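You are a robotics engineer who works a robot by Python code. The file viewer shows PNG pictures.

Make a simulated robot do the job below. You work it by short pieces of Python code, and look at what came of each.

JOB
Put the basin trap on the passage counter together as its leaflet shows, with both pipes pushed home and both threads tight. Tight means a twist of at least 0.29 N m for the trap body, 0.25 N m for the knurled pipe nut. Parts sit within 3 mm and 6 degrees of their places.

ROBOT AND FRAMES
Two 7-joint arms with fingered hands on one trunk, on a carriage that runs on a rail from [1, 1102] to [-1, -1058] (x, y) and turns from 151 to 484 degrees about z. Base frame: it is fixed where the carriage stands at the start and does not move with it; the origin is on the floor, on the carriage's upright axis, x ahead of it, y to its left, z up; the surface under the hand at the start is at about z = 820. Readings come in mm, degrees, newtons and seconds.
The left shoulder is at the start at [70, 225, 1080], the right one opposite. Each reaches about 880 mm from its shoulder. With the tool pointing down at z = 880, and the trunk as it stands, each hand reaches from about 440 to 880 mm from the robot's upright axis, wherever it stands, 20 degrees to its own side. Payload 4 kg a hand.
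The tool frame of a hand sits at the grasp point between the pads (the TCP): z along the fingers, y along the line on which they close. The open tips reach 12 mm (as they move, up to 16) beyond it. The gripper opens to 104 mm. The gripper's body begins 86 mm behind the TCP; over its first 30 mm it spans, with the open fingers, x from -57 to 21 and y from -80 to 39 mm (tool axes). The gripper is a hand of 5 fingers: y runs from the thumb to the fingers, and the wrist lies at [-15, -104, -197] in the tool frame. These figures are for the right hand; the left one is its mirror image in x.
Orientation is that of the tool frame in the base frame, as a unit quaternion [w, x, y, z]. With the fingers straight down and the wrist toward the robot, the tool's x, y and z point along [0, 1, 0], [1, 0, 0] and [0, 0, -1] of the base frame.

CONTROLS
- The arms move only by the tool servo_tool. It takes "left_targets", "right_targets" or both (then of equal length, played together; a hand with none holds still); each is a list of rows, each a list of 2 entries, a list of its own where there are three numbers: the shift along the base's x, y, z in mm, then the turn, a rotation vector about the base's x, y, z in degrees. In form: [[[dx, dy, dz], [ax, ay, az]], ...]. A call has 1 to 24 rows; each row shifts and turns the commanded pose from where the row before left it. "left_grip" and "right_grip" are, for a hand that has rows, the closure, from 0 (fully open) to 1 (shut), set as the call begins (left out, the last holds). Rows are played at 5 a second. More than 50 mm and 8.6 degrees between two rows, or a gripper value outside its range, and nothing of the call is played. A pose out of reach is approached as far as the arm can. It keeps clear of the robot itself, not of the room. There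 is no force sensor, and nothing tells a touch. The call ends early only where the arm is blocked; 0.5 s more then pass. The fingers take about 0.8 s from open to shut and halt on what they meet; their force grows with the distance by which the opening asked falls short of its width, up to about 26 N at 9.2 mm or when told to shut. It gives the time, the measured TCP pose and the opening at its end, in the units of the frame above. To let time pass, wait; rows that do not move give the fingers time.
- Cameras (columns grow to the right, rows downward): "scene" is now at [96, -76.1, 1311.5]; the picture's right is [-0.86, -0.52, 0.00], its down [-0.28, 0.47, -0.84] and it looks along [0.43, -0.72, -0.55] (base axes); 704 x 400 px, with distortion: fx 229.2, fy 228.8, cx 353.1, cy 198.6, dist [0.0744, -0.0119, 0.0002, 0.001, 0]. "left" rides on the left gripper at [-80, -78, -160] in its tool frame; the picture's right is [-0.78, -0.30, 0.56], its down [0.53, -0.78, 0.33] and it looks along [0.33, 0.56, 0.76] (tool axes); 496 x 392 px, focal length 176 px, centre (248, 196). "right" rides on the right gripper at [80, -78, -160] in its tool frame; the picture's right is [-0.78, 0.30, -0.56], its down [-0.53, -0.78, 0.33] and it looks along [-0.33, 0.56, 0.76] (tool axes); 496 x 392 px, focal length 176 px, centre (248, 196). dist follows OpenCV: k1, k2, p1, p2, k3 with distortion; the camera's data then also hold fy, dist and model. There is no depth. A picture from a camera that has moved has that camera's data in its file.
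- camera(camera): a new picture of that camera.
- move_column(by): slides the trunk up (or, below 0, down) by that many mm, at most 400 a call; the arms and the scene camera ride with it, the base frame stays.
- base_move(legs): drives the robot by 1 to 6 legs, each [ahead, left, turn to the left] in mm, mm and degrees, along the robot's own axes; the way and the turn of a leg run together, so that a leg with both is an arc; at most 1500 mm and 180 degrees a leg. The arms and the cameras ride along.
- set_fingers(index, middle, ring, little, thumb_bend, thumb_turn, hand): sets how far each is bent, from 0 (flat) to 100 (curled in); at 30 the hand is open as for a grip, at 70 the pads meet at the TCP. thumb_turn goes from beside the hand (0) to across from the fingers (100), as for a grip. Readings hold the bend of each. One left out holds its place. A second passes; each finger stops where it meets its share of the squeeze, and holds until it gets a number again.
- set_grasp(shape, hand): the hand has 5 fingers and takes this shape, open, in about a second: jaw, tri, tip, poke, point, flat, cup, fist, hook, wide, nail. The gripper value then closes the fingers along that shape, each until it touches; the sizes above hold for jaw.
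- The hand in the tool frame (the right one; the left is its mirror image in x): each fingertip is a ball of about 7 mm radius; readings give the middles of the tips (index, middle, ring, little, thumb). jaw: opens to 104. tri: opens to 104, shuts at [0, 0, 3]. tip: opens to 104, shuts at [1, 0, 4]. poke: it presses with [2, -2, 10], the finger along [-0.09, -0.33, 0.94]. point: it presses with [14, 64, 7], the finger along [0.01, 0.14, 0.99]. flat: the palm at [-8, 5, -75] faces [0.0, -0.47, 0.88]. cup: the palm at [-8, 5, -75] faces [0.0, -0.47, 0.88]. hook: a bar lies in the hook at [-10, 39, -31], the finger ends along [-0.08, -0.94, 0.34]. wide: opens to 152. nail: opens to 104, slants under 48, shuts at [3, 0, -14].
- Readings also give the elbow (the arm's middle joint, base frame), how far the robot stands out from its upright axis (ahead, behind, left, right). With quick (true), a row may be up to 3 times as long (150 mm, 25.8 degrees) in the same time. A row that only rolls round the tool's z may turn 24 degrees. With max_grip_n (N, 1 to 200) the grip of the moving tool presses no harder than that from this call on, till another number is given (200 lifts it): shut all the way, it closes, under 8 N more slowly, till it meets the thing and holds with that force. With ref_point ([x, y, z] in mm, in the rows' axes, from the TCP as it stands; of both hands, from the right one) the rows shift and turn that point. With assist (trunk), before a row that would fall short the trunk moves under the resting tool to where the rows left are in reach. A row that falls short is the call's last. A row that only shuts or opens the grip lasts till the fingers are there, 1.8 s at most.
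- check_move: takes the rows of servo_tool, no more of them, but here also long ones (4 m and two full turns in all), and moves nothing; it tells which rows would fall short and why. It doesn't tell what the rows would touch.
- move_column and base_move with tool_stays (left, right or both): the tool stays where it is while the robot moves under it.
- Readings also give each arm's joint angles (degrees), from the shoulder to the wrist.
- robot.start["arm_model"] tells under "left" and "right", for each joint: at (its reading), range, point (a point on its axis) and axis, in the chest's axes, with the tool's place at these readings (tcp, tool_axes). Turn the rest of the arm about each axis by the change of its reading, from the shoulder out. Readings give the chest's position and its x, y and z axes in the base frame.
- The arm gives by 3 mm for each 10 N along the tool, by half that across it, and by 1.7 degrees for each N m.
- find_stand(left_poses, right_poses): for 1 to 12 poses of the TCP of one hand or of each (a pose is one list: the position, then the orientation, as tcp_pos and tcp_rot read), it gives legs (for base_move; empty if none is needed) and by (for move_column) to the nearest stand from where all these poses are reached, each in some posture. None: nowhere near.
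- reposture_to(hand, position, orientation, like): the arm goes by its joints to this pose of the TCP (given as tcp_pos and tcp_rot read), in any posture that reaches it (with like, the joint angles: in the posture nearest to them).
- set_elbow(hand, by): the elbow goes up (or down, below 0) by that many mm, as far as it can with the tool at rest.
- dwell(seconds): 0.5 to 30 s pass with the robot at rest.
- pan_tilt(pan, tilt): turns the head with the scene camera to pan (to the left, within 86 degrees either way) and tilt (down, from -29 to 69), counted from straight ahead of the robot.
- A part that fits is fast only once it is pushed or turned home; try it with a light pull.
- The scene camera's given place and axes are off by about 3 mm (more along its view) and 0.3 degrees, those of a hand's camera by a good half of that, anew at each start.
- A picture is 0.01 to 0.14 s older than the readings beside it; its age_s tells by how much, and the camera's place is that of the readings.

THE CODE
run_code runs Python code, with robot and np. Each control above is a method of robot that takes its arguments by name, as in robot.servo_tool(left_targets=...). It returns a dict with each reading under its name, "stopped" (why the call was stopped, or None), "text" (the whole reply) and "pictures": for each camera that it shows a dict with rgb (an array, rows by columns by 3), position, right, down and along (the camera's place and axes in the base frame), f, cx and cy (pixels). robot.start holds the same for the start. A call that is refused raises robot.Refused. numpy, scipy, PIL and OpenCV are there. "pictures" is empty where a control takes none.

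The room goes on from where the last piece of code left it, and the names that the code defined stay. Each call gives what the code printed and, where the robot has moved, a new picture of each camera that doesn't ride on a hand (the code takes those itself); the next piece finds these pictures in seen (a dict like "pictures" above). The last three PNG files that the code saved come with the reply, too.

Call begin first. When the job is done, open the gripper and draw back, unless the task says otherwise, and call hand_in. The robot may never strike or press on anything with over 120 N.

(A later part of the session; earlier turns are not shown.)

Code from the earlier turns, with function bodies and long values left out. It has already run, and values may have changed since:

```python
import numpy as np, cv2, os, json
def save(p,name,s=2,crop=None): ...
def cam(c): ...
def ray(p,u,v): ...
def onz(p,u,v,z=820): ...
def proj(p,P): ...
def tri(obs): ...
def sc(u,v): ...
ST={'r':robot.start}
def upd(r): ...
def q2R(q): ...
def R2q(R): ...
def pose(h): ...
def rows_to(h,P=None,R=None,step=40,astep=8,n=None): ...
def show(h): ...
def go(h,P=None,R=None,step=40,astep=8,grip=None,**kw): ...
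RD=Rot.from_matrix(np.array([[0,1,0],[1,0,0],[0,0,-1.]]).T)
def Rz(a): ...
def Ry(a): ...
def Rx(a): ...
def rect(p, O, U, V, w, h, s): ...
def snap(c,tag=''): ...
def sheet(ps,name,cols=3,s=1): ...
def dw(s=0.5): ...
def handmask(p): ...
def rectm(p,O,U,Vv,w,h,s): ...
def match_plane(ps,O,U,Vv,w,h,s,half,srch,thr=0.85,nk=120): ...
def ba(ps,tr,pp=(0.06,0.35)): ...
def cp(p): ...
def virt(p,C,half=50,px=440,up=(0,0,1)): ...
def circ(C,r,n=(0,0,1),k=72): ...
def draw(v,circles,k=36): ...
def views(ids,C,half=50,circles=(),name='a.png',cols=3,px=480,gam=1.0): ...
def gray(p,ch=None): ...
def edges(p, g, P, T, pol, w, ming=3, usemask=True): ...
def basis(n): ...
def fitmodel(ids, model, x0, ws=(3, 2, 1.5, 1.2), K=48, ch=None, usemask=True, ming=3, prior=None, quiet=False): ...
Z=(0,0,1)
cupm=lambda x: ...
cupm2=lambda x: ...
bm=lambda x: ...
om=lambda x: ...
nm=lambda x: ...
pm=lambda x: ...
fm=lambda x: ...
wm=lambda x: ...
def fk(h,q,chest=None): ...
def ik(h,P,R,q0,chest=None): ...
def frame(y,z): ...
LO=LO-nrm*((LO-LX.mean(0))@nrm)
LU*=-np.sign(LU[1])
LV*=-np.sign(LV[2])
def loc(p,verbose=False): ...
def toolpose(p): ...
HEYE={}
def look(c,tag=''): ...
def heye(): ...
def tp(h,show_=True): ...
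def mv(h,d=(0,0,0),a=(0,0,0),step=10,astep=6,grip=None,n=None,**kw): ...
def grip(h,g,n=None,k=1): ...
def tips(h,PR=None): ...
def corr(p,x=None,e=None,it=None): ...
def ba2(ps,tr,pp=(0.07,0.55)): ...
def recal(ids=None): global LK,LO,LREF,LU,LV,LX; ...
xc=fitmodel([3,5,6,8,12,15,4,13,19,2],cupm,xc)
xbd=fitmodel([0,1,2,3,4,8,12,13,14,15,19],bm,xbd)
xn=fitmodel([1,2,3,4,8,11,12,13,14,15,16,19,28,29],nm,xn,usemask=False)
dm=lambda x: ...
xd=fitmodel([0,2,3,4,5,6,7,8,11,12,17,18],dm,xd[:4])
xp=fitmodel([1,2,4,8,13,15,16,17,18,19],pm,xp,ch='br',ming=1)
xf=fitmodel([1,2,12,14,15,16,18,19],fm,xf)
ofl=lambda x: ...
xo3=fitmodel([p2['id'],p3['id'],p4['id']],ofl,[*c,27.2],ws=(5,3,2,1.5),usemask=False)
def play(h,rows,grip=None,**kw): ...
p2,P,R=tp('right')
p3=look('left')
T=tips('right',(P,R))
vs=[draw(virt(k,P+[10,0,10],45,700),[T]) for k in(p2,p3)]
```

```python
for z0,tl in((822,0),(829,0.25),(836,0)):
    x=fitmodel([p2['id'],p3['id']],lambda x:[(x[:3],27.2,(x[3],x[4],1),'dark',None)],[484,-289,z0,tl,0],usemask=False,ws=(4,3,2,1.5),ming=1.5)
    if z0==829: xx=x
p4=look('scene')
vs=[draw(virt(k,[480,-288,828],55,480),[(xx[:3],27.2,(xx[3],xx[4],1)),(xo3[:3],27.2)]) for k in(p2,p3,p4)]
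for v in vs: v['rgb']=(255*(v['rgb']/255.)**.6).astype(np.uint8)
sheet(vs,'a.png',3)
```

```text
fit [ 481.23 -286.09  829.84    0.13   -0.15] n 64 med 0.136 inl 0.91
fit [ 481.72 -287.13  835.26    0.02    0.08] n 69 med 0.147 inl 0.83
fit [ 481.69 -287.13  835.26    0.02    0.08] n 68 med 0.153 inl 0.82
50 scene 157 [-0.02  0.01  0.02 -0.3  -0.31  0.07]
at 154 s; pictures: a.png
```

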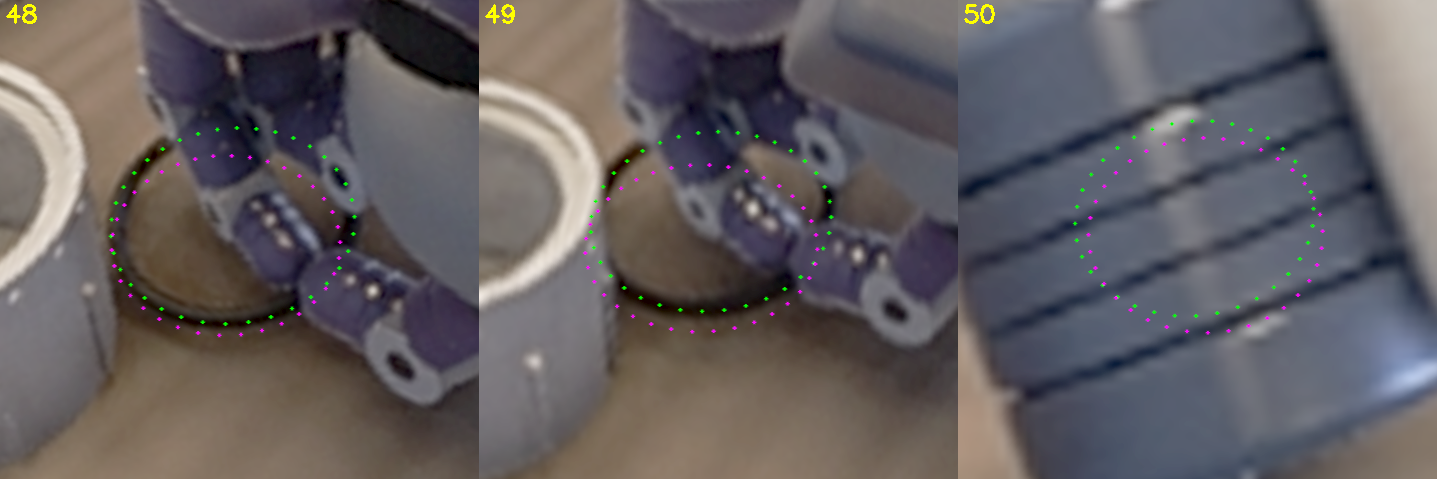

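```python
HS=np.array([(8,33,-85,15),(-20,33,-88,15),(-46,30,-92,14),(8,58,-45,12),(-15,58,-45,12),(-46,56,-55,11),(6,60,-20,10),(-28,60,-20,10),
 (-3,2,-108,20),(-37,2,-108,20),(-15,-40,-135,34),(-15,-70,-165,40),(-15,-104,-197,55),(0,-45,-75,20),(0,-60,-35,12),(84,-85,-170,32),(45,-95,-185,16),(-25,10,-55,16),(-42,10,-60,14)],float)
def spheres(h,P=None,R=None,tipsT=None):
    if P is None: P,R=pose(h)
    S=HS.copy()
    if h=='left': S[:,0]*=-1
    T=np.array(ST['r'][h+'_fingertips'] if tipsT is None else tipsT,float)
    S=np.vstack([S,np.c_[T,np.full(len(T),8.)]])
    return np.c_[np.array(P)+R.apply(S[:,:3]),S[:,3]]
OBJ={'cup':(*xc[:2],33,875),'body':(*xbd[:2],37,903),'sock':(xbd[0]+42,xbd[1],21,890),'dip':(*xd[:2],18,905),'inlet':(*xp[:2],17,910),'outlet':(*xf[:2],31,930),'nut':(*xn[:2],27,836),
 'tray1':(490,-80,70,845),'tray2':(440,-80,70,845),'valve':(700,-50,30,890),'bottle':(450,-1010,50,950)}
def clear(h,P=None,R=None,skip=(),other=None,tipsT=None):
    S=spheres(h,P,R,tipsT);o='left' if h=='right' else 'right';out={}
    O=spheres(o) if other is None else other
    out['hand']=(np.linalg.norm(S[:,None,:3]-O[None,:,:3],axis=2)-S[:,None,3]-O[None,:,3]).min()
    out['table']=(S[:,2]-S[:,3]-820).min()
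    for k,(x,y,r,zt) in OBJ.items():
        if k in skip: continue
        dr=np.hypot(S[:,0]-x,S[:,1]-y)-r;dz=S[:,2]-zt
        out[k]=(np.where((dr>0)&(dz>0),np.hypot(dr,dz),np.maximum(dr,dz))-S[:,3]).min()
    rel=S[:,:3]-LO;a=np.clip(rel@LU,5,430);b=np.clip(rel@LV,0,315)
    out['leaflet']=(np.linalg.norm(rel-np.outer(a,LU)-np.outer(b,LV),axis=1)-S[:,3]).min()
    return {k:round(float(v)) for k,v in sorted(out.items(),key=lambda kv:kv[1])[:4]}
def vcam(h,P,R):
    B=R.as_matrix()@HEYE[h][0]
    return dict(position=np.array(P)+R.apply(HEYE[h][1]),right=B[:,0],down=B[:,1],along=B[:,2],f=175.6,cx=247.5,cy=195.5)
def vinfo(h,P,R,C,**kw):
    v=vcam(h,P,R);d=np.array(C)-v['position']
    print(h,P,'cam',v['position'].round(0),'px',proj(v,C)[0].round(0),'dist',round(np.linalg.norm(d)),'elev',round(np.degrees(np.arcsin(-d[2]/np.linalg.norm(d)))),'az',round(np.degrees(np.arctan2(-d[1],-d[0]))),clear(h,P,R,**kw))
RP=Rz(25)*RD
Pp=np.array([xc[0],xc[1],872])-RP.apply([4,22,0])
oth=spheres('right',Pp,RP);print(Pp,clear('right',Pp,RP));vinfo('right',Pp,RP,xc[:3])
for P_,R_ in [([520,-110,920],Rz(-55)*Ry(-25)*RD),([540,-120,930],Rz(-65)*Ry(-25)*RD),([550,-120,930],Rz(-60)*Ry(-35)*RD),([560,-130,920],Rz(-50)*Ry(-35)*RD)]:
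    vinfo('left',P_,R_,xc[:3],other=oth)
```

```text
[ 490.39 -244.38  872.  ] {'cup': 4, 'table': 58, 'leaflet': 59, 'hand': 65}
right [ 490.39 -244.38  872.  ] cam [ 386. -205. 1031.] px [249. 209.] dist 200 elev 51 az 168 {'cup': 4, 'table': 58, 'leaflet': 59, 'hand': 65}
left [520, -110, 920] cam [ 374.  -39. 1033.] px [308. 174.] dist 283 elev 34 az 125 {'tray1': 40, 'tray2': 40, 'hand': 40, 'table': 65}
left [540, -120, 930] cam [ 409.  -25. 1043.] px [311. 182.] dist 285 elev 36 az 116 {'hand': 37, 'tray1': 50, 'tray2': 50, 'table': 75}
left [550, -120, 930] cam [ 402.  -22. 1017.] px [330. 189.] dist 275 elev 31 az 117 {'tray1': 41, 'tray2': 44, 'hand': 50, 'table': 66}
left [560, -130, 920] cam [ 397.  -59. 1007.] px [345. 188.] dist 244 elev 33 az 123 {'tray1': 31, 'tray2': 36, 'hand': 51, 'table': 56}
at 154 s; pictures: none, as the robot has not moved
```

```python
go('left',[550,-100,935],Rz(-55)*Ry(-35)*RD)
mv('right',[-3,-4,12],step=8)
mv('right',[0,0,52],step=10)
go('right',Pp+[0,0,18],RP,step=12,astep=6)
go('left',[560,-130,920],Rz(-50)*Ry(-35)*RD)
p2,P,R=tp('right');p3=look('left');T=tips('right',(P,R));print(ST['r']['right_fingertips'],ST['r']['right_grip_width'])
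c0=P+R.apply([4,22,-7])
ofr=lambda x:[(x[:3],27.2,(x[3],x[4],1),'dark',None)]
xx=fitmodel([p2['id'],p3['id']],ofr,[*c0,0,0],usemask=False,ws=(4,3,2,1.5),ming=1.5)
vs=[draw(virt(k,xc[:3]+[0,0,10],55,700),[(xx[:3],27.2,(xx[3],xx[4],1)),(xc[:3],xc[3])]) for k in(p2,p3)]
for v in vs: v['rgb']=(255*(v['rgb']/255.)**.7).astype(np.uint8)
sheet(vs,'a.png',2)
```

```text
left t 155.2 pos [ 550.7 -101.   934.2] x [0.818, 0.575, -0.0] y [0.473, -0.672, 0.57] z [0.328, -0.467, -0.821] w 99.0 J [73.0, 71.5, -86.3, 110.1, 140.1, -17.3, -63.3]
right t 156.0 pos [ 456.7 -293.1  840.6] x [0.175, 0.985, 0.0] y [0.985, -0.175, 0.0] z [0.0, 0.0, -1.0] w 0.4 J [91.0, 16.7, -108.5, 118.9, 48.2, -90.3, 118.1]
right t 157.7 pos [ 454.8 -291.5  892.8] x [0.175, 0.985, 0.0] y [0.985, -0.175, 0.0] z [0.0, 0.0, -1.0] w 0.2 J [96.8, 17.9, -103.1, 121.1, 56.1, -92.8, 115.5]
right t 159.4 pos [ 490.1 -245.1  889.8] x [-0.428, 0.904, 0.005] y [0.904, 0.428, -0.003] z [-0.005, 0.003, -1.0] w 0.2 J [96.1, 21.1, -103.9, 113.5, 53.6, -65.3, 78.8]
left t 160.0 pos [ 559.2 -129.4  920. ] x [0.766, 0.643, -0.0] y [0.524, -0.624, 0.58] z [0.373, -0.444, -0.815] w 99.0 J [82.5, 67.5, -100.4, 112.8, 128.3, -4.1, -48.8]
51 right 30 [0.03 0.03 0.08 1.55 0.08 0.19]
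 cam-tool [ 491.37 -244.52  889.04] read [ 489.8 -245.1  889.8] drot [-0.03  0.05 -0.07]
52 left 97 [-0.02  0.03 -0.02 -0.16  1.41 -0.43]
[[3.7, 5.3, -14.5], [-9.8, -2.7, -57.4], [-25.2, -4.9, -64.7], [-36.6, -6.3, -69.0], [2.4, -9.5, -16.1]] 0.2
fit [ 511.66 -232.07  895.84   -0.09    0.15] n 75 med 0.097 inl 0.85
at 160 s; pictures: scene, a.png
```

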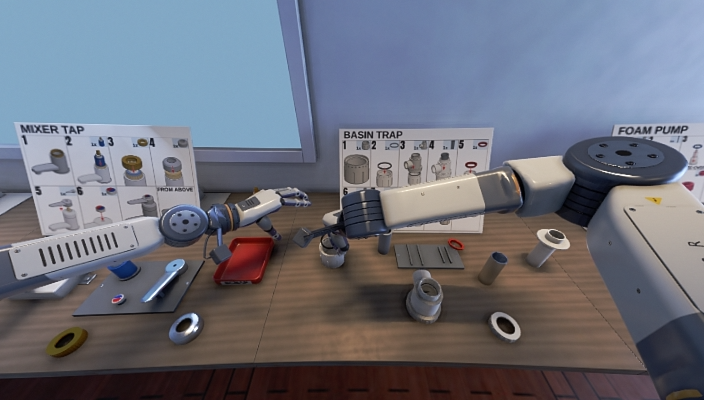

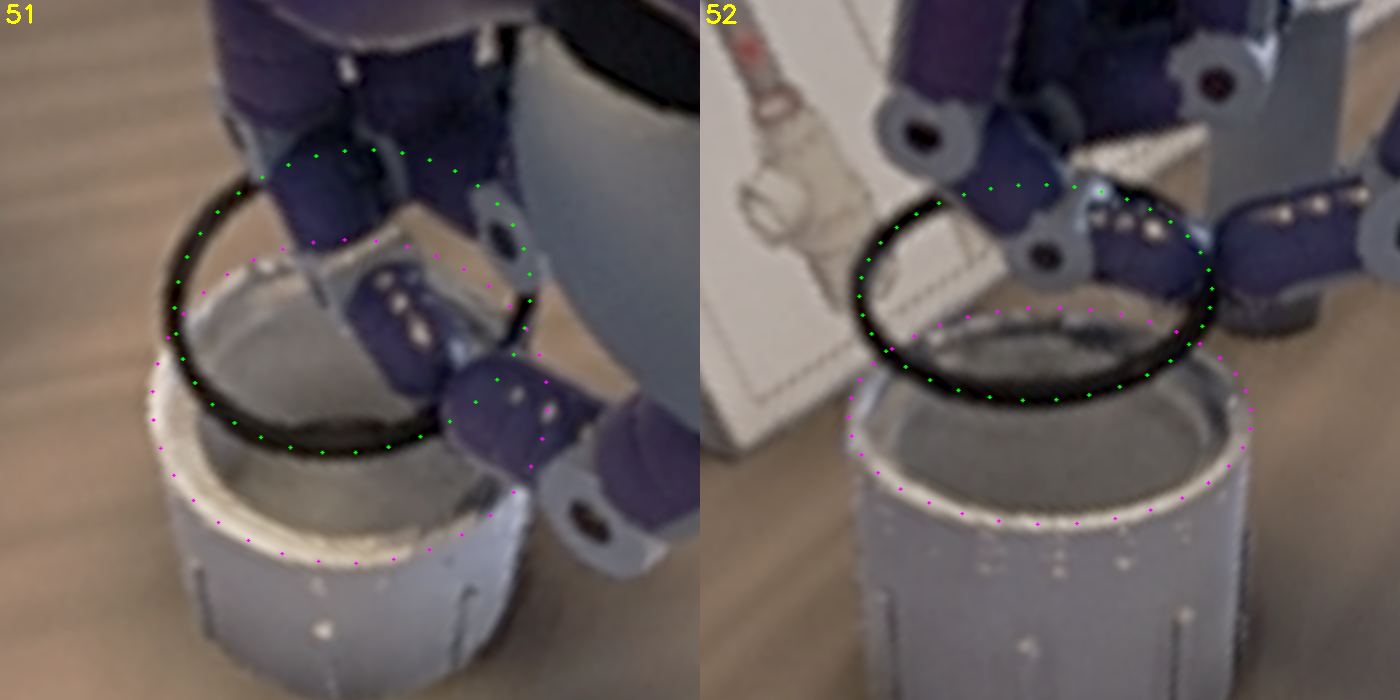

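```python
ref=(xx[:3]-P).tolist()
mv('right',[xc[0]-xx[0],xc[1]-xx[1],-14],[8.0,4.8,0],ref_point=ref,n=4)
p2,P,R=tp('right');p3=look('left')
xx=fitmodel([p2['id'],p3['id']],ofr,[xc[0],xc[1],881.8,0,0],usemask=False,ws=(3,2,1.5),ming=1.5)
rim=lambda x:[([x[0],x[1],x[2]],32.1,Z,-1,None)]
xr=fitmodel([p2['id'],p3['id']],rim,xc[:3],usemask=False,ws=(1.5,1.2))
vs=[draw(virt(k,xc[:3]+[0,0,3],50,700),[(xx[:3],27.2,(xx[3],xx[4],1)),(xc[:3],xc[3])]) for k in(p2,p3)]
for v in vs: v['rgb']=(255*(v['rgb']/255.)**.7).astype(np.uint8)
sheet(vs,'a.png',2)
```

```text
right t 161.2 pos [ 486.6 -242.7  875.2] x [-0.417, 0.894, 0.164] y [0.905, 0.425, -0.021] z [-0.089, 0.139, -0.986] w 0.2 J [91.6, 25.7, -102.4, 113.5, 53.6, -57.6, 78.7]
53 right 19 [ 0.06  0.07 -0.06  0.01 -0.64 -0.92]
 cam-tool [ 487.21 -242.8   875.41] read [ 486.6 -242.7  875.2] drot [ 0.13 -0.14  0.14]
54 left 114 [ 0.02 -0.01 -0.02 -0.25  1.56 -0.94]
fit [ 507.9  -231.11  882.51    0.      0.05] n 80 med 0.152 inl 0.81
fit [ 508.8  -231.23  874.25] n 64 med 0.169 inl 0.8
at 161 s; pictures: scene, a.png
```

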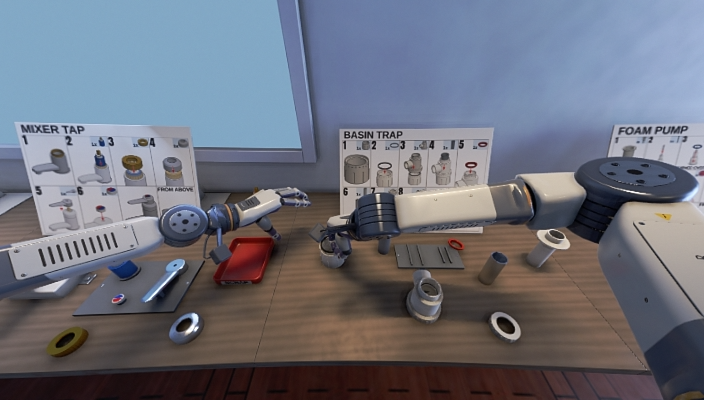

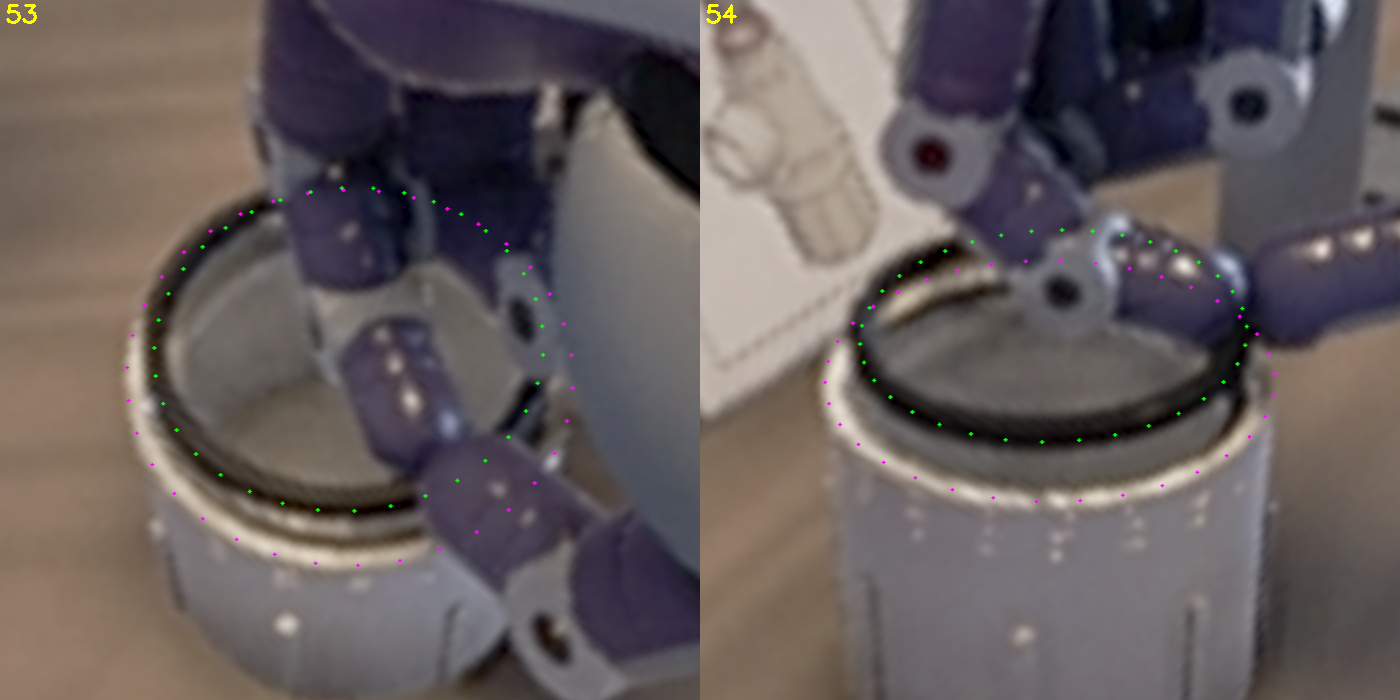

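```python
mv('right',[0.8,-0.2,-6],step=3)
grip('right',0.88,k=3)
mv('right',[0,0,30],step=8)
dw();p2,P,R=tp('right');p3=look('left')
xx=fitmodel([p2['id'],p3['id']],ofr,[xc[0],xc[1],872,0,0],usemask=False,ws=(3,2,1.5),ming=1.5)
vs=[draw(virt(k,xc[:3]+[0,0,3],50,700),[(xx[:3],27.2,(xx[3],xx[4],1)),(xc[:3],xc[3])]) for k in(p2,p3)]
for v in vs: v['rgb']=(255*(v['rgb']/255.)**.7).astype(np.uint8)
sheet(vs,'a.png',2)
```

```text
right t 162.1 pos [ 487.3 -243.5  869.7] x [-0.416, 0.894, 0.166] y [0.905, 0.425, -0.021] z [-0.089, 0.142, -0.986] w 0.2 J [90.9, 25.7, -102.7, 113.1, 52.8, -57.2, 78.8]
right w 13.5 [73.0, 93.0, 95.0, 96.0, 50.0, 100.0] [[3.9, 14.1, -13.3], [-9.2, -3.2, -47.5], [-25.3, -6.6, -56.0], [-36.2, -8.7, -62.2], [1.6, -14.7, -16.5]]
right t 165.1 pos [ 486.2 -244.5  898.5] x [-0.419, 0.893, 0.166] y [0.904, 0.428, -0.018] z [-0.087, 0.142, -0.986] w 13.5 J [94.8, 26.0, -101.3, 114.1, 57.6, -58.4, 77.7]
55 right 23 [ 0.02 -0.01 -0.09 -0.67 -0.05 -0.17]
 cam-tool [ 487.47 -242.8   899.6 ] read [ 486.2 -244.6  898.4] drot [0.02 0.19 0.01]
56 left 96 [ 0.01 -0.01 -0.02 -0.23  1.56 -0.9 ]
fit [ 508.1  -231.06  873.99    0.01   -0.03] n 91 med 0.137 inl 0.84
at 166 s; pictures: scene, a.png
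```

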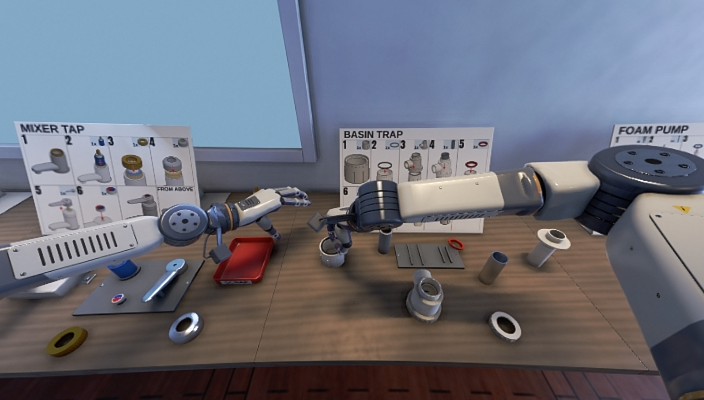

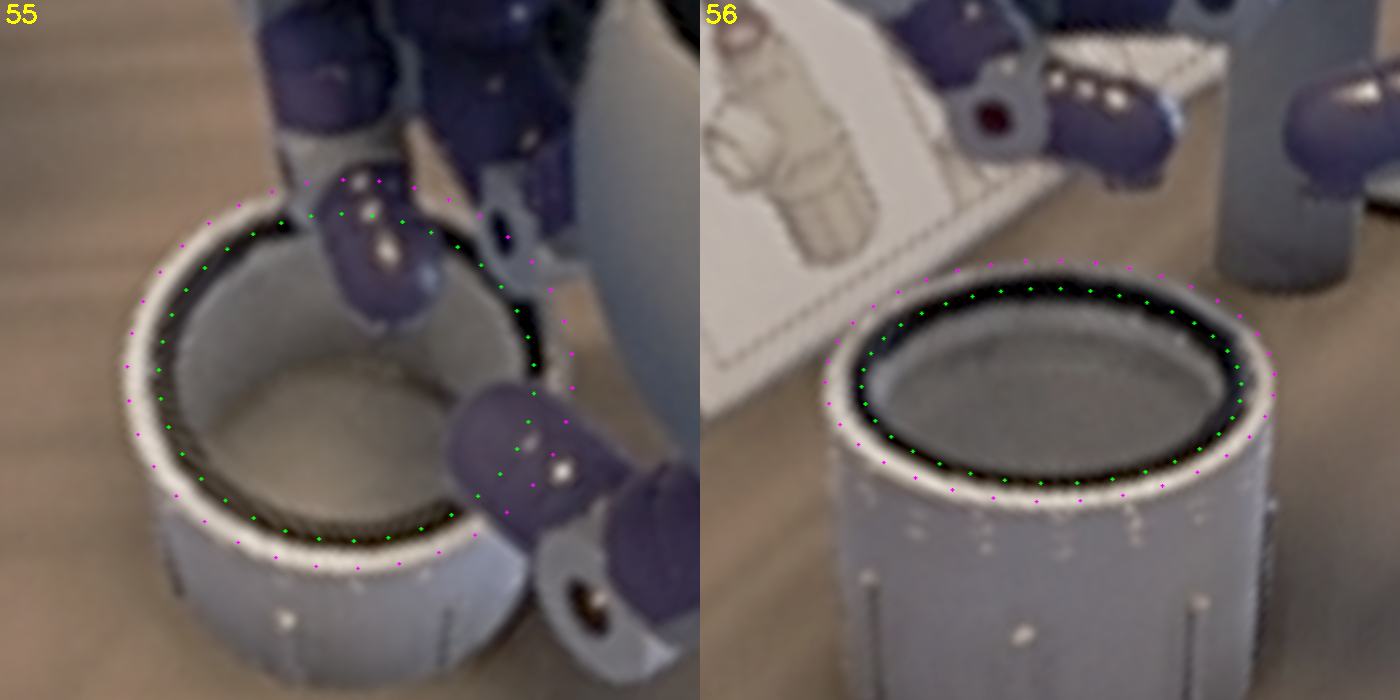

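```python
go('right',[500,-290,960],Rz(20)*RD,step=25)
go('right',[540,-330,960],Rz(20)*RD,step=25)
dw();pa=look('right');pb=look('left');pc=look('scene')
ofar=lambda x:[(x[:3],27.2,(x[3],x[4],1),'dark',(-1,0.0))]
xx=fitmodel([pa['id'],pb['id'],pc['id'],p2['id']],ofar,[xc[0],xc[1],872,0,0],usemask=False,ws=(2,1.5),ming=1.5)
rimf=lambda x:[([x[0],x[1],x[2]],32.1,Z,-1,(-1,0.2))]
xr=fitmodel([pa['id'],pb['id'],pc['id'],p2['id']],rimf,xc[:3],usemask=False,ws=(1.5,1.2))
views([pa['id'],pb['id'],pc['id']],xc[:3],45,[],gam=.7)
def sweep(h,P,yaws,q0,chest=None,Rb=None):
    q=np.array(q0,float)
    for a in yaws:
        q,e=ik(h,np.array(P,float),Rz(a)*(RD if Rb is None else Rb),q,chest);print(a,q.round(0),round(e,1),fk(h,q,chest)[2][3].round(0))
q0=ST['r']['right_joint angles']
sweep('right',[508,-231,945],range(20,181,20),q0);sweep('right',[508,-231,945],range(0,-121,-20),q0)
print();sweep('right',[381,-443,898],range(20,141,20),q0)
```

```text
right t 166.8 pos [ 501.1 -288.7  961. ] x [-0.341, 0.94, -0.003] y [0.94, 0.341, -0.0] z [0.0, -0.003, -1.0] w 13.5 J [105.3, 27.9, -100.1, 116.4, 64.8, -69.4, 75.8]
right t 167.9 pos [ 541.3 -330.6  960.4] x [-0.341, 0.94, -0.003] y [0.94, 0.341, -0.0] z [0.0, -0.003, -1.0] w 13.5 J [104.5, 33.8, -101.3, 112.3, 66.2, -64.6, 66.4]
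57 right 51 [ 0.01  0.03 -0.12 -0.03 -1.26  0.72]
58 left 127 [-0.01  0.02 -0.01 -0.39  1.38 -1.06]
59 scene 85 [ 0.    0.01 -0.   -0.17  0.12 -0.03]
fit [ 508.58 -231.23  873.67    0.02   -0.02] n 94 med 0.223 inl 0.8
fit [ 508.52 -231.37  875.09] n 99 med 0.181 inl 0.93
20 [ 103.   18. -100.  109.   63.  -70.   79.] 0.0 [ 393. -596. 1194.]
40 [101.  22. -99. 108.  68. -57.  55.] 0.0 [ 386. -623. 1184.]
60 [ 97.  25. -96. 104.  82. -51.  24.] 0.0 [ 384. -637. 1163.]
80 [ 91.  25. -89.  97.  97. -55. -10.] 0.0 [ 387. -635. 1133.]
100 [ 87.  21. -83.  88. 109. -65. -37.] 0.0 [ 394. -615. 1111.]
120 [ 85.  15. -80.  77. 115. -78. -60.] 0.0 [ 402. -582. 1102.]
140 [ 86.   9. -79.  67. 119. -92. -80.] 0.0 [ 408. -543. 1103.]
160 [  87.    1.  -80.   57.  119. -104.  -99.] 0.0 [ 410. -500. 1110.]
180 [  92.   -5.  -89.   49.  122. -112. -120.] 0.0 [ 407. -462. 1135.]
0 [ 104.   12. -101.  107.   64.  -82.   99.] 0.0 [ 398. -561. 1202.]
-20 [ 104.    5. -101.  101.   68.  -94.  115.] 0.0 [ 401. -524. 1203.]
-40 [ 103.   -0. -100.   93.   74. -104.  130.] 0.0 [ 402. -491. 1197.]
-60 [ 101.   -5.  -99.   83.   81. -112.  143.] 0.0 [ 401. -463. 1186.]
-80 [ 105.  -10. -106.   72.   96. -112.  157.] 0.0 [ 392. -434. 1204.]
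-100 [ 107.  -14. -113.   62.  111. -112.  169.] 0.0 [ 383. -411. 1212.]
-120 [ 116.  -20. -135.   54.  142. -104.  169.] 15.3 [ 359. -382. 1249.]

20 [ 45.  53. -45. 141.  54. -92.  49.] 24.9 [ 233. -773.  981.]
40 [ 30.  51. -28. 141.  61. -87.  22.] 10.2 [ 194. -771.  943.]
60 [ 28.  53. -25. 138.  72. -81.   0.] 0.0 [ 185. -779.  949.]
80 [ 31.  51. -26. 131.  85. -85. -22.] 0.0 [ 201. -770.  945.]
100 [ 36.  47. -29. 124.  94. -93. -40.] 0.0 [ 226. -752.  941.]
120 [  41.   42.  -33.  117.  100. -103.  -56.] 0.0 [ 254. -730.  940.]
140 [  46.   38.  -38.  112.  104. -112.  -70.] 0.0 [ 281. -710.  946.]
at 168 s; pictures: scene, a.png
```

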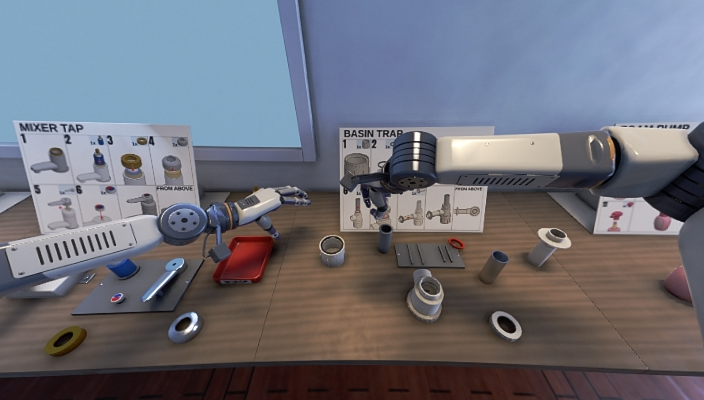

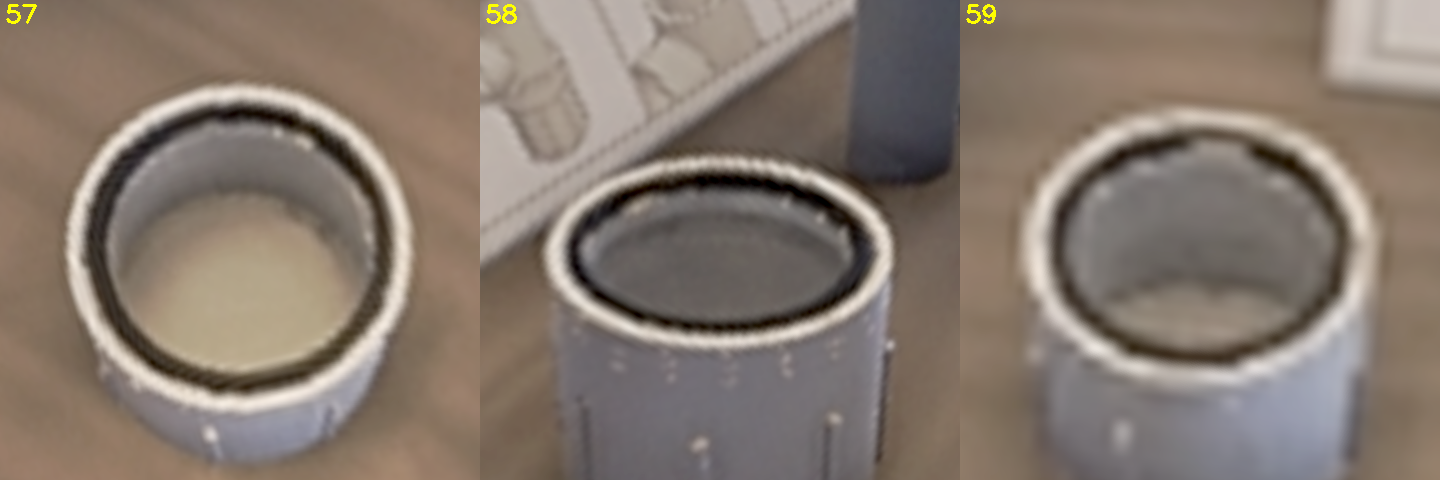

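```python
ids=[0,1,2,3,4,8,12,13,14,15,19,23,24,29,32]
sd=np.array([1,0.08,0]);sd/=np.linalg.norm(sd)
def nosock(C,sd): return lambda P,p: ((P-C)[:,:2]@sd[:2])<0.55*np.linalg.norm((P-C)[:,:2],axis=1)
C0=np.array([*xbd[:2],0])
bm2=lambda x:[([*xbd[:2],x[0]],x[1],Z,-1,(-0.2,1),nosock(C0,sd)),([*xbd[:2],x[2]],x[3],Z,-1,(-0.2,1),nosock(C0,sd))]
xb2=fitmodel(ids,bm2,[886,29,835,36],ws=(2,1.5,1.2))
xb3=fitmodel([4,8,15,19,23,24,29,32,12,14],lambda x:[([*xbd[:2],x[0]],xb2[3],Z,-1,(0.3,1),nosock(C0,sd))],[820.5],ch='br',ws=(2,1.5,1.2),ming=1.5)
def sockm(x):
    d=np.array([np.cos(np.radians(x[0])),np.sin(np.radians(x[0])),0]);C=np.array([*xbd[:2],x[1]])+d*x[2]
    return [(C,x[3],d,0,None,lambda P,p:((P-C)@(p['position']-C))>0.15*x[3]*np.linalg.norm(p['position']-C))]
xs=fitmodel(ids,sockm,[5,867,60,20],ws=(3,2,1.5))
c=sockm(xs)[0]
views([0,4,8,15,13,23],[390,-441,865],70,[(xbd[:3],xbd[3]),([*xbd[:2],xb2[0]],xb2[1]),([*xbd[:2],xb2[2]],xb2[3]),([*xbd[:2],xb3[0]],xb2[3]),c[:3]],name='a.png')
```

```text
fit [885.42  29.17 836.67  36.26] n 529 med 0.071 inl 0.96
fit [819.64] n 152 med 0.075 inl 0.97
fit [ -1.92 861.26  56.27  16.6 ] n 258 med 0.149 inl 0.89
at 168 s; pictures: a.png
```

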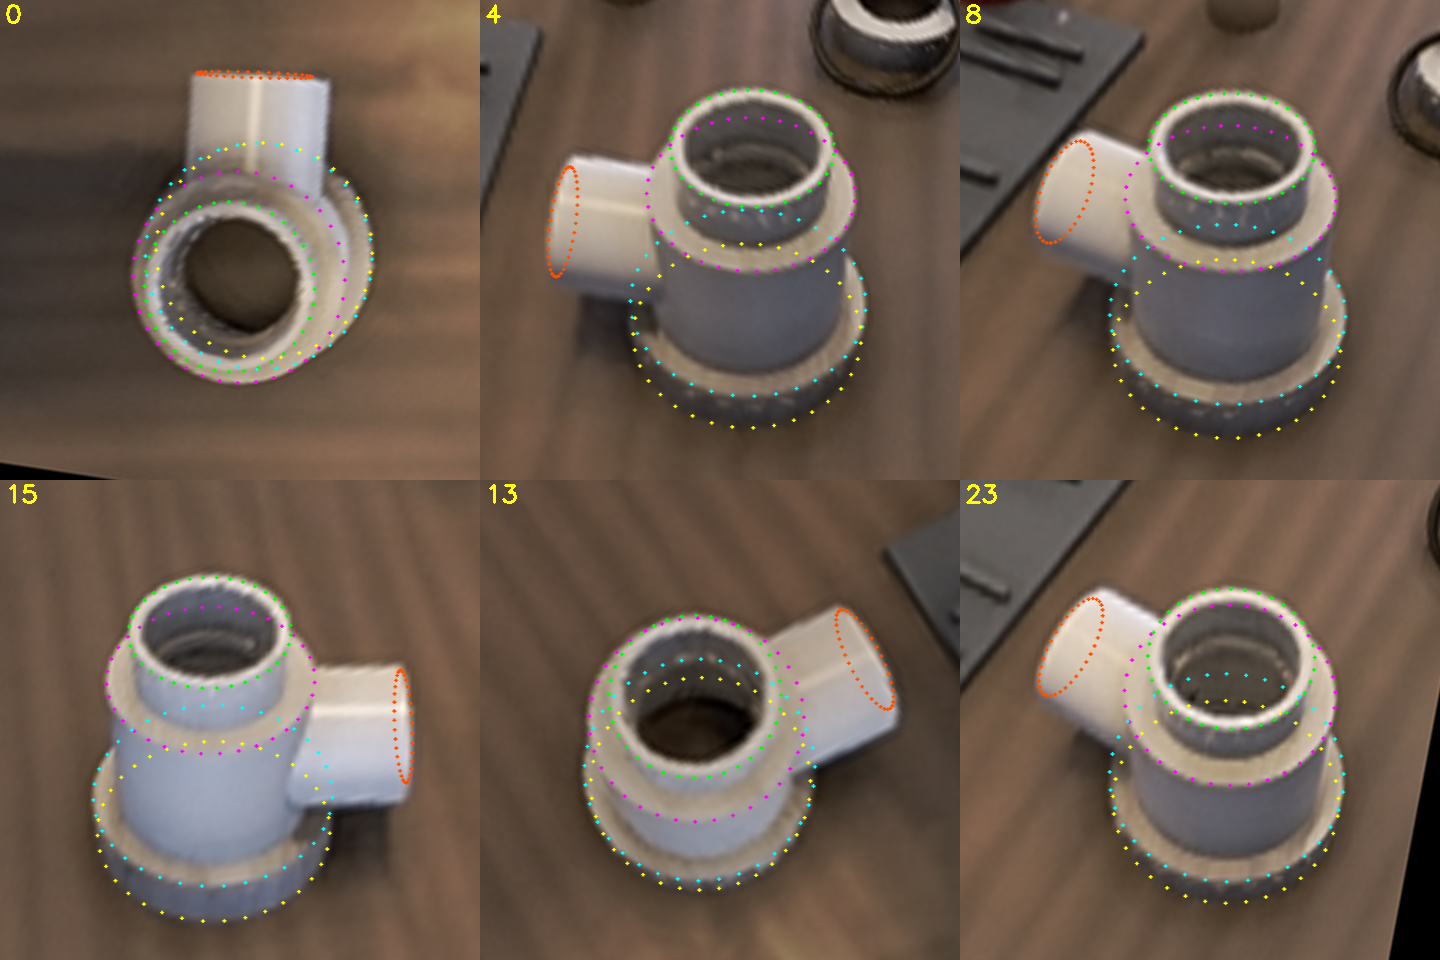

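```python
go('right',[500,-370,1000],Rz(40)*RD)
r=upd(robot.set_grasp(shape='tri',hand='right'))
RB=Rz(95)*RD
Pb=np.array([xbd[0],xbd[1],898.5])
print(robot.check_move(right_targets=rows_to('right',Pb+[0,0,80],RB,n=3)+[[[0,0,-80],[0,0,0]]])['text'])
print(clear('right',Pb,RB,skip=('body','sock')))
go('right',Pb+[0,0,80],RB,grip=0.35)
print(ST['r']['right_elbow'])
go('right',Pb+[0,0,30],RB,step=15)
dw();p2,P,R=tp('right');T=tips('right',(P,R));print(ST['r']['right_fingertips'],ST['r']['right_elbow'])
p3=look('left');p4=look('scene')
xq=fitmodel([p2['id'],p3['id']],lambda x:[([x[0],x[1],903.1],22.07,Z,-1,(-1,-.3)),([x[0],x[1],903.1],18.3,Z,1,None)],xbd[:2],usemask=False,ws=(2,1.5))
vs=[draw(virt(k,Pb,70,480),[(xbd[:3],xbd[3]),T]) for k in(p2,p3,p4)]
sheet(vs,'a.png',3)
```

```text
right t 169.6 pos [ 500.1 -368.6 1001.3] x [-0.642, 0.767, -0.004] y [0.767, 0.642, 0.002] z [0.004, -0.002, -1.0] w 13.5 J [107.4, 46.5, -96.9, 118.7, 81.5, -58.4, 37.7]
every row is in reach
right fingertips at the last pose, as now bent (base frame): [[367.0, -390.0, 893.0], [385.0, -386.0, 893.0], [406.0, -449.0, 953.0], [418.0, -449.0, 959.0], [386.0, -503.0, 895.0]]
{'table': 65, 'nut': 91, 'dip': 97, 'inlet': 100}
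right t 172.4 pos [ 379.8 -443.2  976.7] x [-0.996, -0.09, -0.0] y [-0.09, 0.996, 0.006] z [-0.0, 0.006, -1.0] w 68.3 J [99.7, 65.4, -91.1, 124.8, 120.8, -64.2, -40.1]
[226.4, -813.0, 1146.0]
right t 173.6 pos [ 382.9 -444.1  929.3] x [-0.996, -0.09, 0.004] y [-0.09, 0.996, -0.006] z [-0.004, -0.006, -1.0] w 68.3 J [93.9, 65.2, -93.7, 125.3, 115.0, -59.9, -42.0]
 cam-tool [ 382.27 -443.3   929.05] read [ 382.7 -444.   929.4] drot [-0.04 -0.05  0.02]
[[8.7, 40.3, 3.3], [-9.6, 41.4, 3.8], [-25.3, -6.6, -56.0], [-36.2, -8.7, -62.2], [-0.7, -41.7, 3.5]] [229.6, -813.4, 1134.4]
61 left 167 [ 0.01  0.   -0.02 -0.32  1.59 -1.  ]
62 scene 181 [-0.04  0.01  0.   -0.31 -0.46 -0.12]
fit [ 381.61 -444.22] n 89 med 0.247 inl 0.71
at 174 s; pictures: scene, a.png
```

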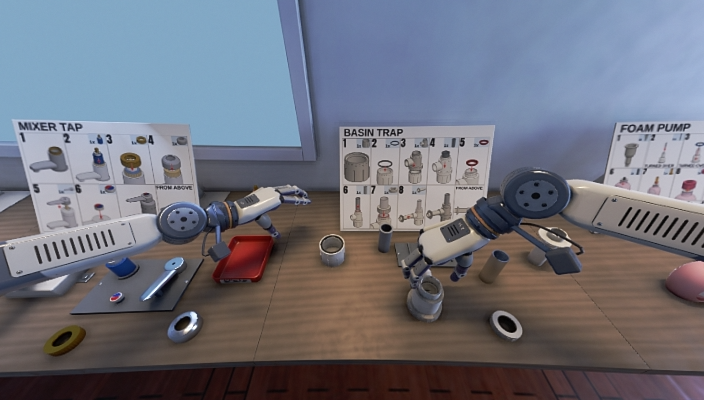

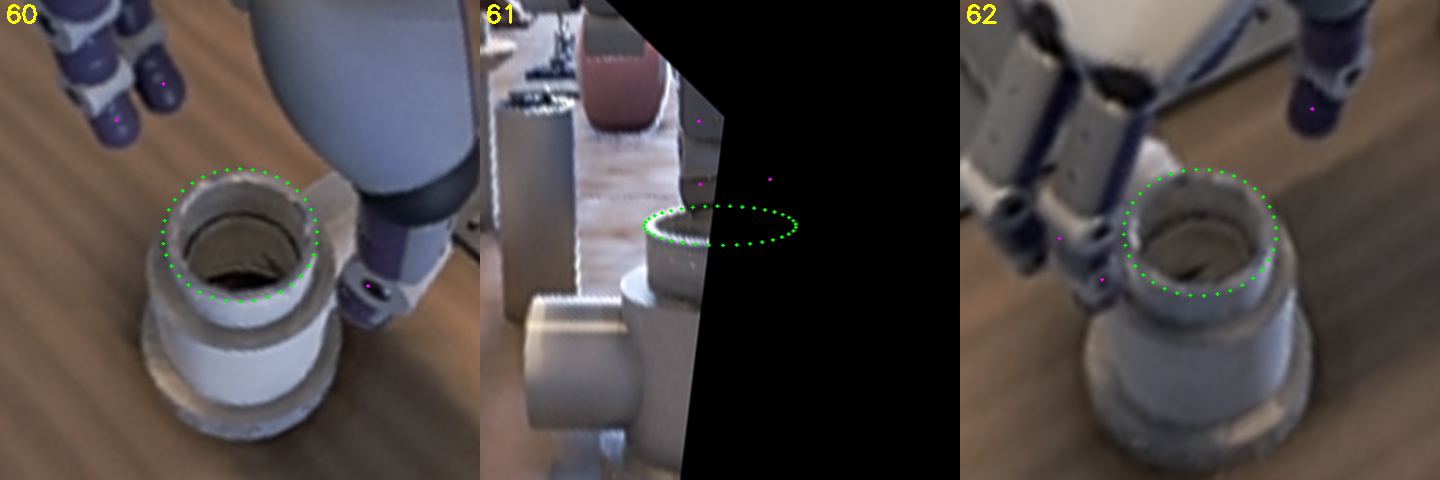

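```python
mv('right',[-0.7,0.3,-30.5],step=8)
grip('right',0.48)
grip('right',1.0,12)
dw();p2,P,R=tp('right');print(ST['r']['right_fingertips'],ST['r']['right_grip_width'])
def bodym(x):
    n=np.array([x[3],x[4],1]);n/=np.linalg.norm(n);B=np.array(x[:3])
    return [(B+n*83.1,22.07,n,-1,(-1,-.3)),(B+n*83.1,18.3,n,1,None),(B+n*65.4,29.17,n,-1,(0,1)),(B+n*16.7,36.26,n,-1,(0,1))]
def bodyc(x):
    n=np.array([x[3],x[4],1]);n/=np.linalg.norm(n);B=np.array(x[:3])
    return [(B+n*83.1,22.07,n),(B+n*65.4,29.17,n),(B+n*16.7,36.26,n),(B,36.26,n)]
p4=look('scene')
xq=fitmodel([p2['id'],p4['id']],bodym,[*xbd[:2],820,0,0],usemask=False,ws=(2,1.5))
vs=[draw(virt(k,Pb-[0,0,25],70,480),bodyc(xq)) for k in(p2,p4)]
mv('right',[0,0,25],step=8)
dw();p2,P,R=tp('right');print(ST['r']['right_fingertips'],ST['r']['right_grip_width']);p4=look('scene')
xq=fitmodel([p2['id'],p4['id']],bodym,xq+[0,0,25,0,0],usemask=False,ws=(3,2,1.5))
vs+=[draw(virt(k,Pb,70,480),bodyc(xq)) for k in(p2,p4)]
sheet(vs,'a.png',2)
```

```text
right t 175.6 pos [ 380.9 -443.3  898.6] x [-0.996, -0.09, 0.004] y [-0.09, 0.996, -0.004] z [-0.004, -0.004, -1.0] w 68.3 J [93.1, 65.0, -98.2, 125.3, 112.5, -56.0, -43.5]
right w 54.0 [49.0, 49.0, 95.0, 96.0, 49.0, 100.0] [[9.1, 34.0, 4.1], [-9.0, 33.7, 4.0], [-25.3, -6.6, -56.0], [-36.2, -8.7, -62.2], [0.3, -35.2, 2.8]]
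right w 37.2 [57.0, 57.0, 96.0, 97.0, 54.0, 100.0] [[9.3, 22.9, 4.4], [-8.9, 24.9, 3.1], [-25.1, -6.6, -57.5], [-36.4, -7.8, -62.8], [0.5, -29.3, 2.0]]
 cam-tool [ 382.79 -442.61  898.84] read [ 382.  -443.1  899. ] drot [ 0.06 -0.06 -0.03]
[[9.3, 22.9, 4.4], [-8.8, 24.4, 3.6], [-25.4, -6.6, -60.4], [-36.4, -6.7, -66.5], [-0.2, -27.1, 3.1]] 35.5
64 scene 184 [-0.03 -0.04  0.    0.22 -0.26 -0.18]
fit [ 383.23 -444.76  818.25    0.      0.01] n 137 med 0.222 inl 0.71
right t 179.7 pos [ 381.5 -443.2  924. ] x [-0.996, -0.086, 0.004] y [-0.086, 0.996, -0.008] z [-0.004, -0.008, -1.0] w 34.2 J [94.6, 65.1, -96.3, 125.5, 114.1, -58.1, -42.0]
 cam-tool [ 381.19 -443.07  922.61] read [ 381.6 -443.2  923.7] drot [-0.03 -0.06 -0.03]
[[9.4, 22.1, 4.0], [-8.9, 22.6, 2.9], [-25.1, -4.9, -65.0], [-36.7, -6.2, -69.5], [-0.2, -27.1, 3.1]] 34.2
66 scene 183 [-0.08  0.01  0.01 -0.25 -0.93  0.02]
fit [ 381.15 -445.07  844.21   -0.     -0.02] n 120 med 0.279 inl 0.64
at 180 s; pictures: scene, a.png
```

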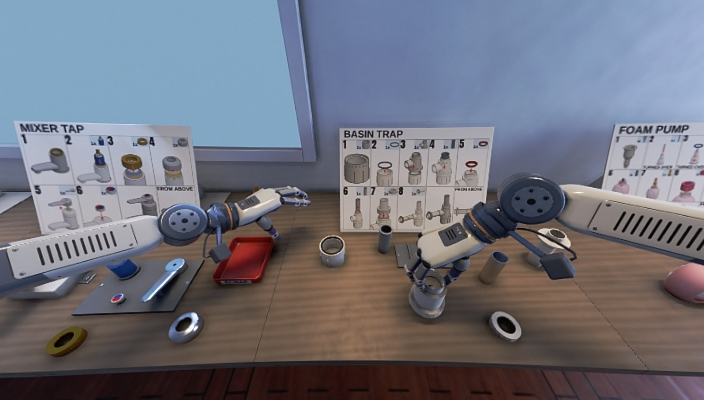

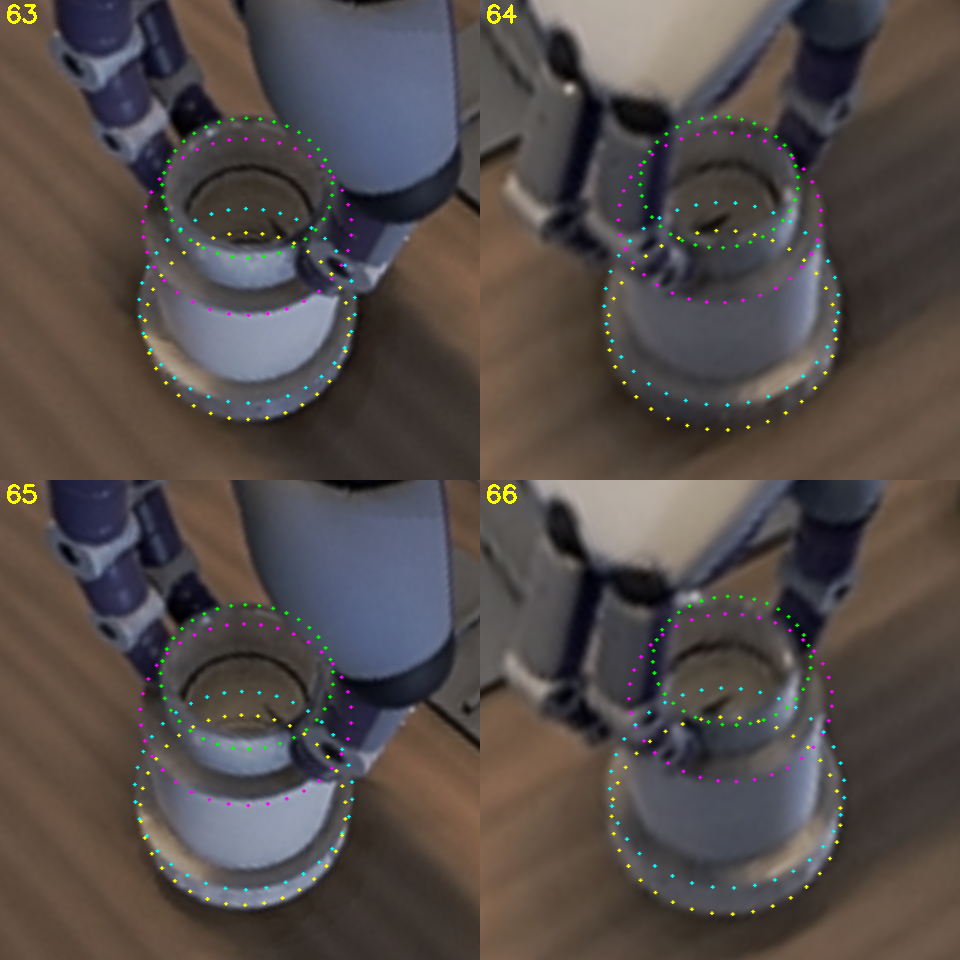

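```python
for k in range(3):
    r=dw(2);print(r['t'],r['right_grip_width'],r['right_bend'],r['right_fingertips'])
p2b,P,R=tp('right')
d=np.abs(p2b['rgb'].astype(int)-p2['rgb'].astype(int)).astype(np.uint8)
sheet([p2['rgb'][150:330,160:340],p2b['rgb'][150:330,160:340],np.clip(d*4,0,255).astype(np.uint8)[150:330,160:340]],'a.png',3,s=2.7)
```

```text
182.2 34.2 [58.0, 58.0, 100.0, 100.0, 55.0, 100.0] [[9.4, 22.1, 4.0], [-8.9, 22.6, 2.9], [-25.1, -4.9, -65.0], [-36.7, -6.2, -69.5], [-0.2, -27.1, 3.1]]
184.2 34.8 [58.0, 59.0, 100.0, 100.0, 55.0, 100.0] [[9.4, 22.1, 4.0], [-8.3, 21.8, 3.2], [-25.1, -4.9, -65.0], [-36.7, -6.2, -69.5], [1.2, -28.1, 2.6]]
186.2 34.7 [58.0, 59.0, 100.0, 100.0, 55.0, 100.0] [[9.4, 22.1, 4.0], [-9.3, 23.4, 3.4], [-25.1, -4.9, -65.0], [-36.7, -6.2, -69.5], [-0.3, -27.6, 2.9]]
 cam-tool [ 381.18 -442.95  922.61] read [ 381.6 -443.2  923.7] drot [-0.03 -0.06 -0.02]
at 186 s; pictures: scene, a.png
```

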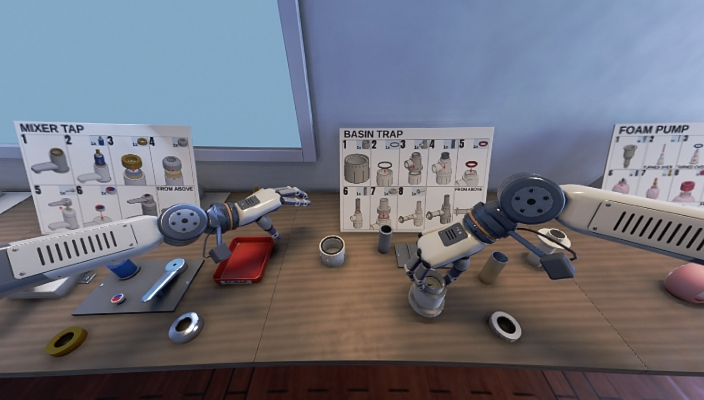

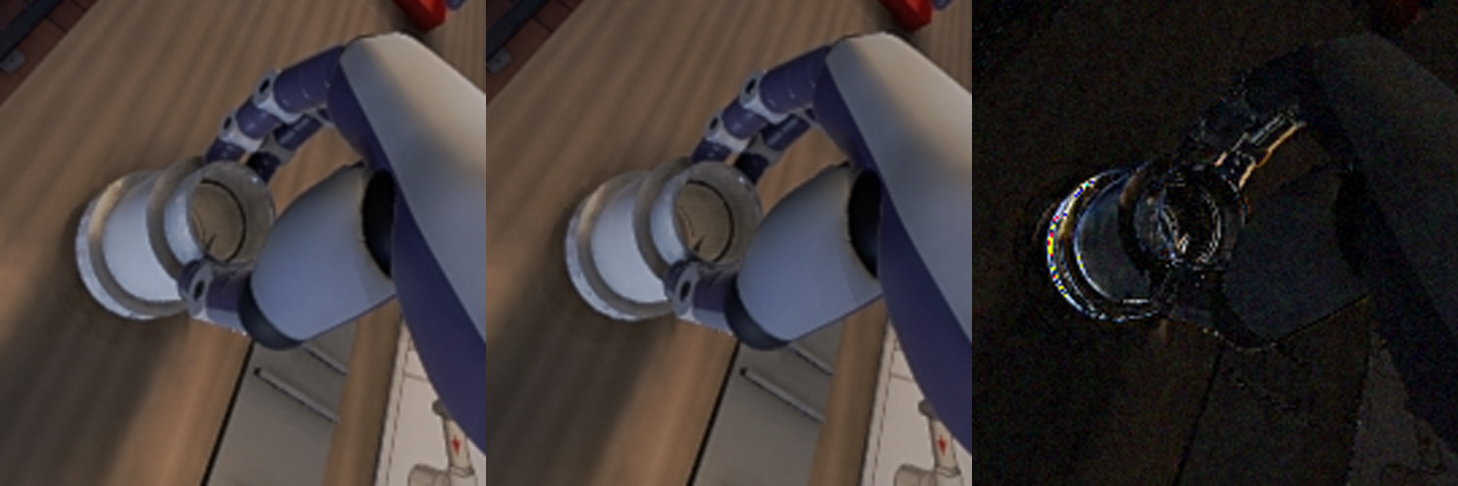

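```python
Pc=np.array([508.55,-231.35,875+78.5+12])
print(clear('right',Pc,RB))
go('right',[400,-300,935],RB,step=25)
go('right',[430,-260,975],RB,step=20)
go('right',Pc+[0,1,0],RB,step=20)
p2,P,R=tp('right');p3=look('left');p4=look('scene');print(ST['r']['right_fingertips'],ST['r']['right_grip_width'])
xq=fitmodel([p2['id'],p3['id'],p4['id']],bodym,[*(P+[0,-2,-78.5]),0,0],usemask=False,ws=(4,3,2,1.5))
vs=[draw(virt(k,Pc-[0,0,55],75,700),bodyc(xq)+[(xc[:3],xc[3])]) for k in(p2,p3)]
sheet(vs,'a.png',2);sheet([draw(virt(p4,Pc-[0,0,55],75,700),bodyc(xq)+[(xc[:3],xc[3])])],'b.png',1)
```

```text
{'hand': 18, 'cup': 78, 'dip': 103, 'tray1': 123}
right t 188.1 pos [ 400.1 -299.7  934.2] x [-0.996, -0.086, -0.004] y [-0.086, 0.996, -0.002] z [0.004, -0.002, -1.0] w 34.7 J [97.3, 39.2, -96.7, 118.9, 106.0, -50.2, -20.6]
right t 189.3 pos [ 428.7 -259.   975.7] x [-0.996, -0.086, -0.002] y [-0.086, 0.996, -0.002] z [0.002, -0.002, -1.0] w 35.4 J [99.9, 31.1, -93.1, 109.3, 111.1, -54.1, -21.3]
right t 190.8 pos [ 510.5 -231.6  964.8] x [-0.996, -0.086, 0.002] y [-0.086, 0.996, 0.004] z [-0.002, 0.004, -1.0] w 35.0 J [95.0, 22.2, -90.9, 89.0, 114.3, -58.6, -33.6]
68 right 12 [-0.01 -0.04 -0.07  0.34 -0.43 -0.24]
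 cam-tool [ 510.27 -230.33  965.42] read [ 510.5 -231.6  964.8] drot [0.22 0.02 0.22]
69 left 55 [-0.    0.01 -0.01 -0.46  1.47 -0.9 ]
70 scene 109 [-0.03  0.01 -0.01 -0.56 -0.36 -0.06]
[[7.9, 23.1, 4.1], [-7.9, 22.8, 2.8], [-25.1, -4.9, -65.0], [-36.7, -6.2, -69.5], [-0.3, -27.6, 2.9]] 35.0
fit [ 512.84 -231.38  887.34   -0.03   -0.02] n 229 med 0.268 inl 0.68
at 191 s; pictures: scene, a.png, b.png
```

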